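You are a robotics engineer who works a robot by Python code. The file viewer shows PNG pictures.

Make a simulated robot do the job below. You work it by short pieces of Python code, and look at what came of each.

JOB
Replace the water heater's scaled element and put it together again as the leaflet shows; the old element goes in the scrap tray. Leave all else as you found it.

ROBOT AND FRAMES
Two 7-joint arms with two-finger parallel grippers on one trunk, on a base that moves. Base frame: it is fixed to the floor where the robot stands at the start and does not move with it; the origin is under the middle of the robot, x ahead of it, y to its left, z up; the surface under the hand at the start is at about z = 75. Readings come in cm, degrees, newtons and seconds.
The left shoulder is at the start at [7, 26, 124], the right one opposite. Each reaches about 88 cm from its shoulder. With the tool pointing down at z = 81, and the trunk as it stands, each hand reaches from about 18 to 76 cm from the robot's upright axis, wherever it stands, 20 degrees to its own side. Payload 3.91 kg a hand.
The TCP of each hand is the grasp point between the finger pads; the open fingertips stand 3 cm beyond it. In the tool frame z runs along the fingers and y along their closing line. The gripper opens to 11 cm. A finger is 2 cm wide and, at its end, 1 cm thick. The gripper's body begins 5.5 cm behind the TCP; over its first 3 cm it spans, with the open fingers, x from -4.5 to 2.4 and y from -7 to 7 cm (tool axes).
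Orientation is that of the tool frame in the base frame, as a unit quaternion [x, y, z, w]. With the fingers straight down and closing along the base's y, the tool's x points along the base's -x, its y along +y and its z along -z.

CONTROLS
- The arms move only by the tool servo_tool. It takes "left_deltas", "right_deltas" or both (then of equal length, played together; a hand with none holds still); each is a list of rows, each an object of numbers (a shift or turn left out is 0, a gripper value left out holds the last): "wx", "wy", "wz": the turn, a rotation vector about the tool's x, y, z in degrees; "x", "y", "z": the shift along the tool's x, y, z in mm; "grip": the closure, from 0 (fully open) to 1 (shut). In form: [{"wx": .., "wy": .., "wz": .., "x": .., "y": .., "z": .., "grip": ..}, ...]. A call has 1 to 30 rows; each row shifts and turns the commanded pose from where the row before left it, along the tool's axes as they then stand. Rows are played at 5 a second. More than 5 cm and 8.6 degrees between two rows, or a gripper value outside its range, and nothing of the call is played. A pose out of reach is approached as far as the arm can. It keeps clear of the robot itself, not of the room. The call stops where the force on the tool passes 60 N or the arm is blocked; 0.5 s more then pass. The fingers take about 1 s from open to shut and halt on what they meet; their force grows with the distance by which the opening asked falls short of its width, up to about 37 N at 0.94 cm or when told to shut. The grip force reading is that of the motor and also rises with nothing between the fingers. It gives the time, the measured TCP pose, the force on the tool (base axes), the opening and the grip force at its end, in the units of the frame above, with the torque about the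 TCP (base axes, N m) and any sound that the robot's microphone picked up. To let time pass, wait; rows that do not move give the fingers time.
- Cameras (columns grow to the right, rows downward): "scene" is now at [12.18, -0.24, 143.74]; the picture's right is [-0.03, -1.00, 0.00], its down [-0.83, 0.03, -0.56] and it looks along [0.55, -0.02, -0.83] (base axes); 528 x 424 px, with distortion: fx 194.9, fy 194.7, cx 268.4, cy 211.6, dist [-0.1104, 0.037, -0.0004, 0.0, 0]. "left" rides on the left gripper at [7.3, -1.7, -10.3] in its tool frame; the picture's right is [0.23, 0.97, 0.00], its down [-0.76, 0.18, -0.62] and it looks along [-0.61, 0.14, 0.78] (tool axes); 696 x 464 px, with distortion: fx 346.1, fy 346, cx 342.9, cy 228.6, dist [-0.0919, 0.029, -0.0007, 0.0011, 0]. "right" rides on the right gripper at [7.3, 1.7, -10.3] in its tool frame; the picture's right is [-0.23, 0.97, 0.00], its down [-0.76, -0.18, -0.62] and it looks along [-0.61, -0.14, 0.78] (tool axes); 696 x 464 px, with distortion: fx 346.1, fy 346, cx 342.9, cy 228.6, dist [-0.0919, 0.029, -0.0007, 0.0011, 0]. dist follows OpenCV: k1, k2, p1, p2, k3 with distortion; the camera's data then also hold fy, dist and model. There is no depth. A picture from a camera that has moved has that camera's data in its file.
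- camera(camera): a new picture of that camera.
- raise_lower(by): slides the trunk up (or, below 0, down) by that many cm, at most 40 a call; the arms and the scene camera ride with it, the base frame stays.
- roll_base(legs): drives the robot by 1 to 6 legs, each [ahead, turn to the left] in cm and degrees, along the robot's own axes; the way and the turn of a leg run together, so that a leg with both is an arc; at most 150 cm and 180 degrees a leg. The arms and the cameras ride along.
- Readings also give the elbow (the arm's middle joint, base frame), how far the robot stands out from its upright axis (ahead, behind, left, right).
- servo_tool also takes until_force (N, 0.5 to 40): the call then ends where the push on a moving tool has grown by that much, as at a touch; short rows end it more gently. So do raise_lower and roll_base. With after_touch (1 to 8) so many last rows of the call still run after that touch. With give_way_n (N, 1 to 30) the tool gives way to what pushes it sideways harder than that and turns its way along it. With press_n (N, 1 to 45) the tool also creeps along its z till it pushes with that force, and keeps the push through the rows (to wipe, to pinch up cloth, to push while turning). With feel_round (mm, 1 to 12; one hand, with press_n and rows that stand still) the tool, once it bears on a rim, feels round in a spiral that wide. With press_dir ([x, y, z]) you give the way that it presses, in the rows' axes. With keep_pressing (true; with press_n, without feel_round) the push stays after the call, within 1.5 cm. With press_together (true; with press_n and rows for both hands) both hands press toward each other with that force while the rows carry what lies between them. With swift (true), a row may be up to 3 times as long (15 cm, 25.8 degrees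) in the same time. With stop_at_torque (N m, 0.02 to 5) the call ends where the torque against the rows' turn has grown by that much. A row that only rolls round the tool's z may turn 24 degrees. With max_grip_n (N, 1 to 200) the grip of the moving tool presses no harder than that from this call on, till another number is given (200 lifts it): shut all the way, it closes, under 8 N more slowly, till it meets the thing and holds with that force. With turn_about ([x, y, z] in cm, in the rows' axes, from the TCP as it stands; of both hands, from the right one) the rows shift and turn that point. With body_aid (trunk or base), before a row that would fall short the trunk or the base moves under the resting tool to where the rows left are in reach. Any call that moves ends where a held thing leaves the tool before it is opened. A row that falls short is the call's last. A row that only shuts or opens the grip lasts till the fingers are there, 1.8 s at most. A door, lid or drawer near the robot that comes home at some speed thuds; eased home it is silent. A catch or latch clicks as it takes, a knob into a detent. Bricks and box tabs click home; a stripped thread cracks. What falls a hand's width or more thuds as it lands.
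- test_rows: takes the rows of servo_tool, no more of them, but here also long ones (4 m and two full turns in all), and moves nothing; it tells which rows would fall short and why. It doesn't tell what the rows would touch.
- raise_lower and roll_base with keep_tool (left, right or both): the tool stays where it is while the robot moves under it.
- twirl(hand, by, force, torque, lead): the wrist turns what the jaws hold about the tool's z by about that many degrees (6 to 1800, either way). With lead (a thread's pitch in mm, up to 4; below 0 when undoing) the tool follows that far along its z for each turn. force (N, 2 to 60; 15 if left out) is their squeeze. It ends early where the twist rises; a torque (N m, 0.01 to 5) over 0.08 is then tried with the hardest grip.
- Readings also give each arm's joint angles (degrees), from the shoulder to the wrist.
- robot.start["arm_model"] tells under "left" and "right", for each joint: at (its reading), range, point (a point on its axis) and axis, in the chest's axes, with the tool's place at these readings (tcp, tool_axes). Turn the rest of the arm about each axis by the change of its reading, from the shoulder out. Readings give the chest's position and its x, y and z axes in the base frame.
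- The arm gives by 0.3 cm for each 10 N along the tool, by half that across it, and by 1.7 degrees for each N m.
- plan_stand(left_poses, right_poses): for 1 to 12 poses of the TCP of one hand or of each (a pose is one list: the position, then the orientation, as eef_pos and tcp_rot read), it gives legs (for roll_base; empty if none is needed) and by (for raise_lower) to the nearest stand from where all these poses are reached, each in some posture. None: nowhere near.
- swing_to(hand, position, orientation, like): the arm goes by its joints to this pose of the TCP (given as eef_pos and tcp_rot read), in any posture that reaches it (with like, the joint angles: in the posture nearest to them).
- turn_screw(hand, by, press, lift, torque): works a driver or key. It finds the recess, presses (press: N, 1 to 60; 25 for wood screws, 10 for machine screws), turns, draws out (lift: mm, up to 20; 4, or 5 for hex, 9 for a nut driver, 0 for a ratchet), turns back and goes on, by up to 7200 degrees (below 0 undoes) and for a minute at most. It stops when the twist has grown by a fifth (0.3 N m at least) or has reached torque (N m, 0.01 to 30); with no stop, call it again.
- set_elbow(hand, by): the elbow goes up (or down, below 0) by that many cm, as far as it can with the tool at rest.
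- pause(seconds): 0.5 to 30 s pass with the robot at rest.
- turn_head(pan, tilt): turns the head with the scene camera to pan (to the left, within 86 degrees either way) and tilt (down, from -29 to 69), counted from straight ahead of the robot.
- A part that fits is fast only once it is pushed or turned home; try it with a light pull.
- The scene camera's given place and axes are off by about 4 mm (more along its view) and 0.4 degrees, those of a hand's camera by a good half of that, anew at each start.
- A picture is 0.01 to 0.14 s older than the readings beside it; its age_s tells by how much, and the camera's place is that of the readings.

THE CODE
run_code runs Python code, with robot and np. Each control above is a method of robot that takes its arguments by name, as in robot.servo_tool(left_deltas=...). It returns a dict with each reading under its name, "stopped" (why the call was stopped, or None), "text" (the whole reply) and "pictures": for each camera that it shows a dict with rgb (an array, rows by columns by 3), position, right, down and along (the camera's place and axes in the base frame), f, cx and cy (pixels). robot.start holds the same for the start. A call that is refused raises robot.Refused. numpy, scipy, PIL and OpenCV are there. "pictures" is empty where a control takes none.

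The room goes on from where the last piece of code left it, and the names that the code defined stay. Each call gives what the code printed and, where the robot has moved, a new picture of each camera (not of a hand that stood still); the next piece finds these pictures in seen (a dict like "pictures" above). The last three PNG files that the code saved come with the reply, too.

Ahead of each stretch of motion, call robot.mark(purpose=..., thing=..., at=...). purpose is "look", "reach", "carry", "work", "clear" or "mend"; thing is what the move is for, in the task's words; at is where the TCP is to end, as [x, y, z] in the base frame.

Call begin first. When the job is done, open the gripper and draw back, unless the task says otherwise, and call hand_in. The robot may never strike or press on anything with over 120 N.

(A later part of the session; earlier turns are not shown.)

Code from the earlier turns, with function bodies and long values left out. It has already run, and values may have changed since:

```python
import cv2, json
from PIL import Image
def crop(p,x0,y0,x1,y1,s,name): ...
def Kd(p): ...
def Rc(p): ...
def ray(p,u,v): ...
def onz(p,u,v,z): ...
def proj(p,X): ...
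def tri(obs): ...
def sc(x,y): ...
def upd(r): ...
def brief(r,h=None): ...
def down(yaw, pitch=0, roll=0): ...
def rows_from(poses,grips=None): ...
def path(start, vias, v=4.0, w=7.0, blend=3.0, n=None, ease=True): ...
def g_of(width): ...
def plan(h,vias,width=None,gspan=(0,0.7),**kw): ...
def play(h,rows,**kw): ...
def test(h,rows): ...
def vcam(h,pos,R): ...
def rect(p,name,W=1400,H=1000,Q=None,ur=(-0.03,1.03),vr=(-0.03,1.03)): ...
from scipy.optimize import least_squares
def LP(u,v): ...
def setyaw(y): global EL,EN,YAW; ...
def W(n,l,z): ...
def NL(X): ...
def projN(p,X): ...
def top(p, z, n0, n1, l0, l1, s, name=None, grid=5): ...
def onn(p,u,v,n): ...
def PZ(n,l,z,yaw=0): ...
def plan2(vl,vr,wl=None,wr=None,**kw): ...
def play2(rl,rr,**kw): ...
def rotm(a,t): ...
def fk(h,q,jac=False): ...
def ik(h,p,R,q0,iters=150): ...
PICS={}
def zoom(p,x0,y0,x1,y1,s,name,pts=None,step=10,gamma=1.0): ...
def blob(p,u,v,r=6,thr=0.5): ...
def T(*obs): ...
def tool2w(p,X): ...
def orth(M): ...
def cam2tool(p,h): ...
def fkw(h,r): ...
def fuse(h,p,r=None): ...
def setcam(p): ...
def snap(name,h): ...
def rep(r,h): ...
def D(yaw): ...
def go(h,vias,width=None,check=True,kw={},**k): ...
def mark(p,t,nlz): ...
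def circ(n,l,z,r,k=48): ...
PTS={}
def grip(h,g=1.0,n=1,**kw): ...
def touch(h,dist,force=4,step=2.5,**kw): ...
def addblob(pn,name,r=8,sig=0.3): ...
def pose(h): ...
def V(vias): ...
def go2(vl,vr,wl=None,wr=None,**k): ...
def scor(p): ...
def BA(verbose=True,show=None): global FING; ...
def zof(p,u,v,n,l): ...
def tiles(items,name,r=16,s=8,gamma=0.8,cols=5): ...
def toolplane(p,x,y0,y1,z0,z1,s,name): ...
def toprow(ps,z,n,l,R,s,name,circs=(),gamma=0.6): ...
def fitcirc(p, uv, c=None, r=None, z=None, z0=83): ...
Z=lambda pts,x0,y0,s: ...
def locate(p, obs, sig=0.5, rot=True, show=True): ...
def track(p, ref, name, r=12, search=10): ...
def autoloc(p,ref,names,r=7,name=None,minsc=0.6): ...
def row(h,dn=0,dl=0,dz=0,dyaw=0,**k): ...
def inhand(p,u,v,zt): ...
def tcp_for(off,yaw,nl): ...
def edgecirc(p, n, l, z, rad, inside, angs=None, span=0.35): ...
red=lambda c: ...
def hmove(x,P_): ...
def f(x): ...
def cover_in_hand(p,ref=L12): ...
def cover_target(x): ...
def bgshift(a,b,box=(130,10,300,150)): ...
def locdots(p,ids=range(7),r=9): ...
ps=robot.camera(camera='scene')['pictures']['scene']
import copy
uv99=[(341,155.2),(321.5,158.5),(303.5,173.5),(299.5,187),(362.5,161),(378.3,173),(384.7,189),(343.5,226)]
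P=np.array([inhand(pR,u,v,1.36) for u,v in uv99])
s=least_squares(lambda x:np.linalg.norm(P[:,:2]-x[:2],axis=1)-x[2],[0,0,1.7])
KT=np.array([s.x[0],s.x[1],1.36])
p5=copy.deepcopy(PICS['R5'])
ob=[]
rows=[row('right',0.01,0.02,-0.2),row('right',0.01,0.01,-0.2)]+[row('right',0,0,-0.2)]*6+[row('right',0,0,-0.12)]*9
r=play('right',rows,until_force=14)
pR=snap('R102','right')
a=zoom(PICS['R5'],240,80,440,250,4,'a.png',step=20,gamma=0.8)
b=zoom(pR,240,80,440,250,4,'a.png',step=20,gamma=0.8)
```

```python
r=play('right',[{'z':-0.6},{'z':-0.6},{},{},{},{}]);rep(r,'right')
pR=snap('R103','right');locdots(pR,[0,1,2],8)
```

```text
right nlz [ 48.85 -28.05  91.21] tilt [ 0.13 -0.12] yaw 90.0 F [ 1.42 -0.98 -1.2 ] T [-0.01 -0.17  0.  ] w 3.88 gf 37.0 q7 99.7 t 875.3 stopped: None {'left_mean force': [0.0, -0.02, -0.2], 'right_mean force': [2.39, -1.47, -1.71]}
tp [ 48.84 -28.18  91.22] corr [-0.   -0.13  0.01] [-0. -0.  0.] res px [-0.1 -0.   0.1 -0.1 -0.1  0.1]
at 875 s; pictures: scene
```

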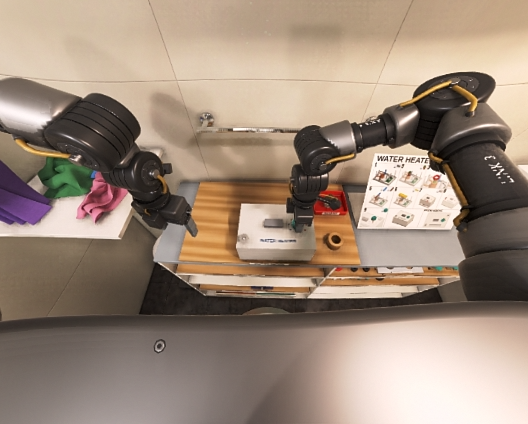

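```python
mark('clear','knob',(40,-42,103))
r=play('right',[row('right',0.02,-0.03,-0.05),{'grip':g_of(5.5)},{}]);rep(r,'right')
assert r['right_gripper_width']>5
r=go('right',[(48.84,-28.05,98,90),(40,-42,103,90)],width=8.0,gspan=(0.35,0.9),v=3.0,blend=2.0)
ps=snap('S9','scene');pR=snap('R104','right');pL=snap('L42','left')
zoom(ps,200,150,500,290,5,'a.png',step=20)
```

```text
right nlz [ 48.73 -28.07  91.33] tilt [-0.43 -0.11] yaw 90.0 F [-0.02  0.45  0.  ] T [ 0.   -0.01  0.02] w 5.48 gf 0.1 q7 99.4 t 876.8 stopped: None {'left_mean force': [-0.06, 0.01, 0.11], 'right_mean force': [0.18, -0.03, -0.17]}
Traceback (most recent call last):
  File "code132", line 4, in <module>
    r=go('right',[(48.84,-28.05,98,90),(40,-42,103,90)],width=8.0,gspan=(0.35,0.9),v=3.0,blend=2.0)
  File "code18", line 29, in go
    if 'short' in t: raise Exception(t)
                     ^^^^^^^^^^^^^^^^^^
Exception: right hand would fall short: row 9, 10 (row 9: joint 3, 4 at its end (1 is at the shoulder); short by 0.6 cm and 0.0 degrees; the last pose is in reach with the trunk moved by 5.0 cm; with body_aid the robot looks for a place from which the rows are in reach)
at 877 s; pictures: scene, right
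```

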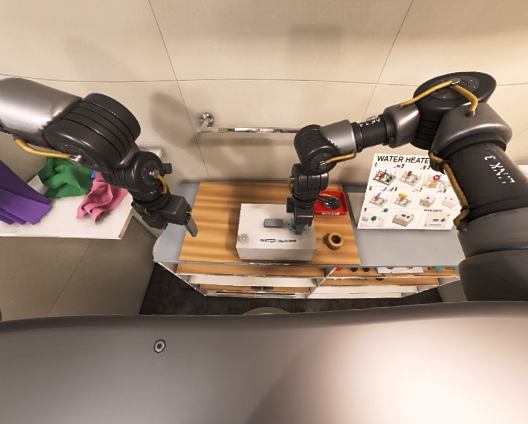

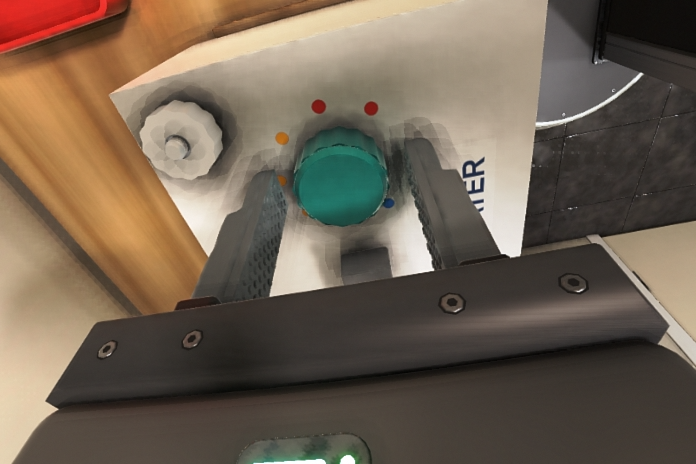

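```python
mark('clear','knob',(44,-48,101))
r=go('right',[(48.75,-28.07,98,90),(44,-48,101,90)],width=8.0,gspan=(0.35,0.9),v=3.0,blend=2.0)
ps=snap('S9','scene');pR=snap('R104','right');pL=snap('L42','left')
zoom(ps,200,150,500,290,5,'a.png',step=20)
p0=robot.start['pictures']['scene']
Image.fromarray(cv2.resize(PICS['S2']['rgb'],None,fx=2,fy=2,interpolation=cv2.INTER_CUBIC)).save('b.png')
```

```text
right nlz [ 43.92 -48.15 100.92] tilt [0.32 0.22] yaw 90.1 F [-0.22 -0.23  0.  ] T [-0.    0.02  0.01] w 7.97 gf 0.1 q7 88.1 t 879.6 stopped: None {}
at 880 s; pictures: scene, right, a.png, b.png
```

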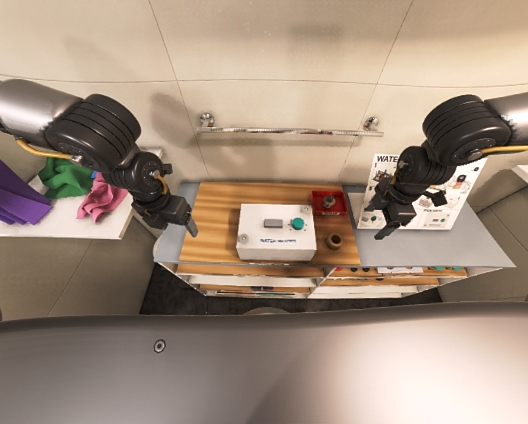

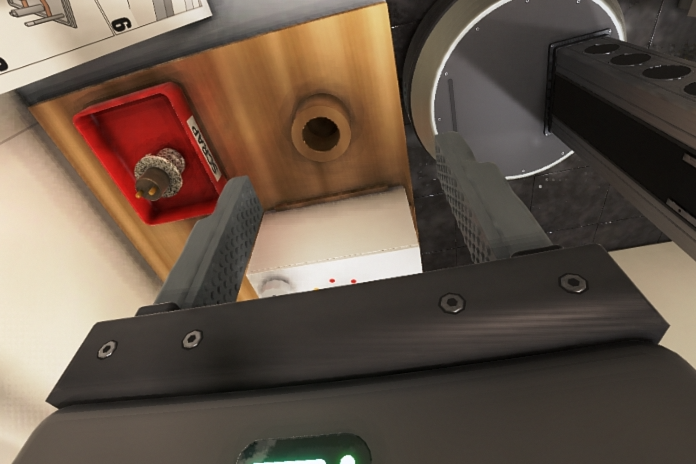

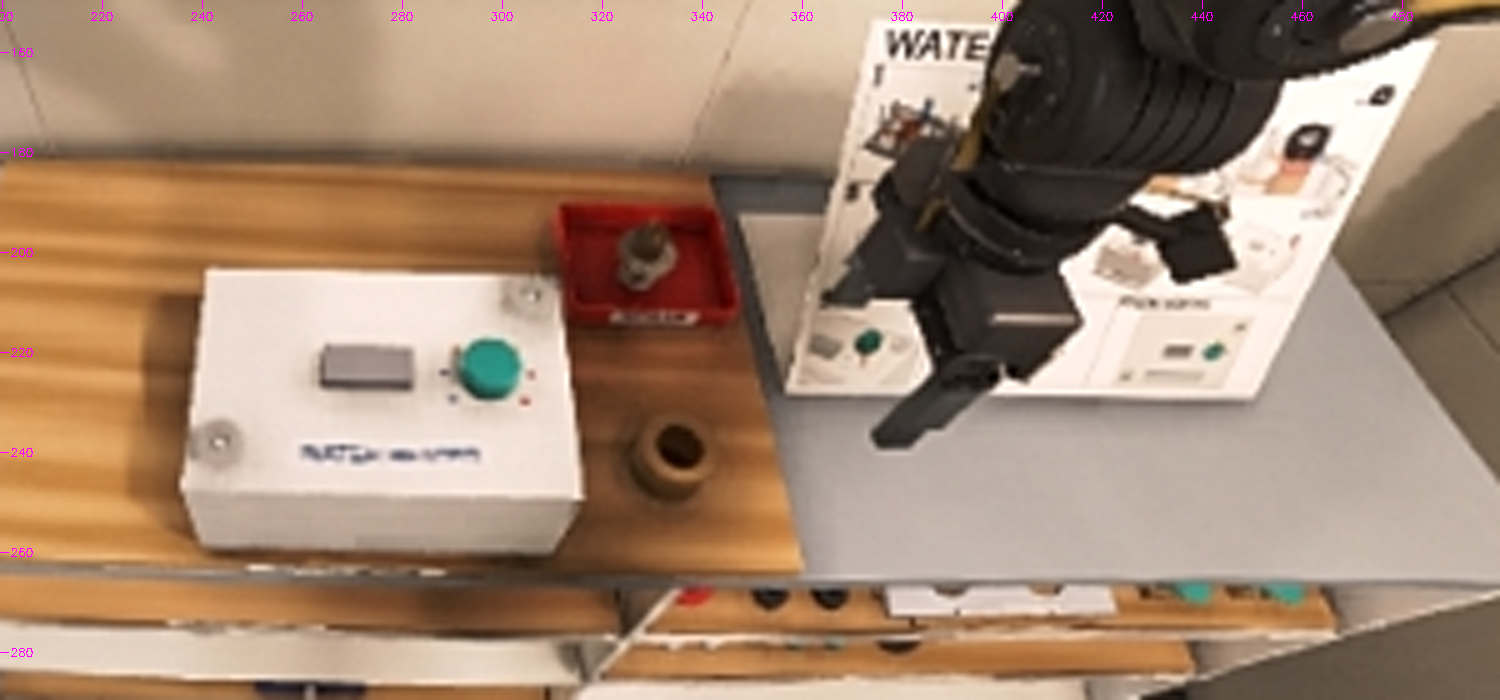

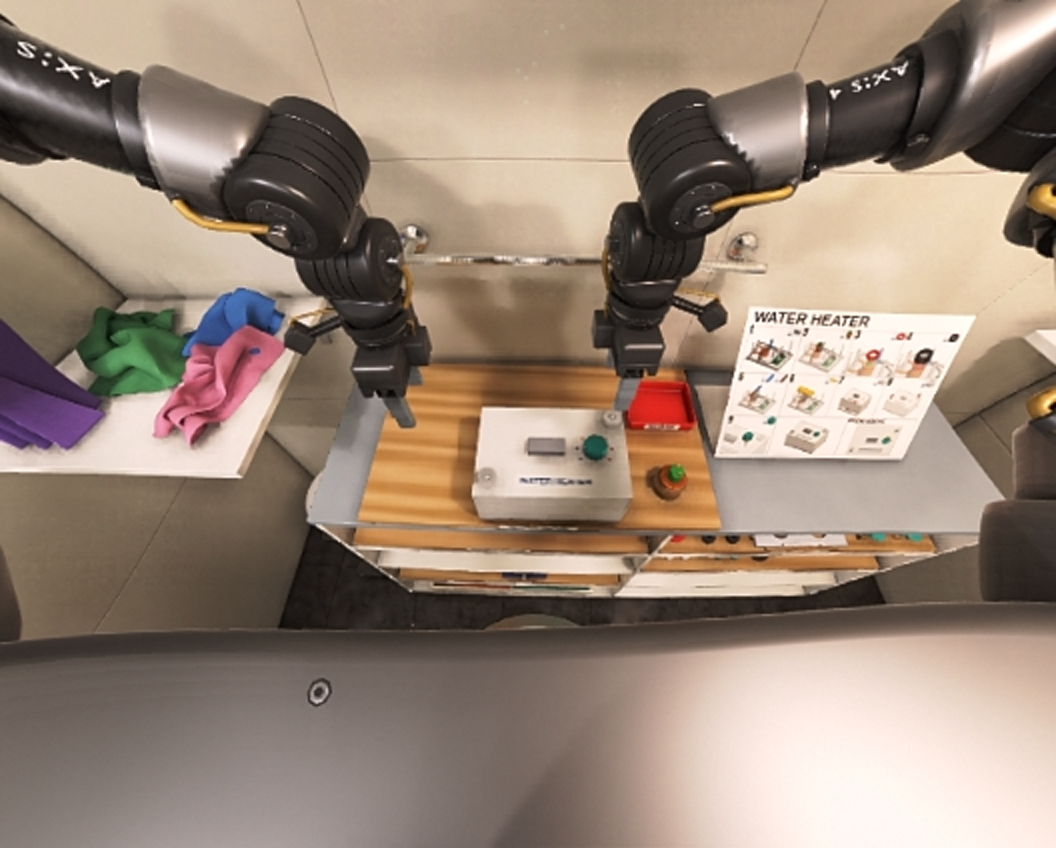

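Request:
hand_in()

```text
Handed in.
```

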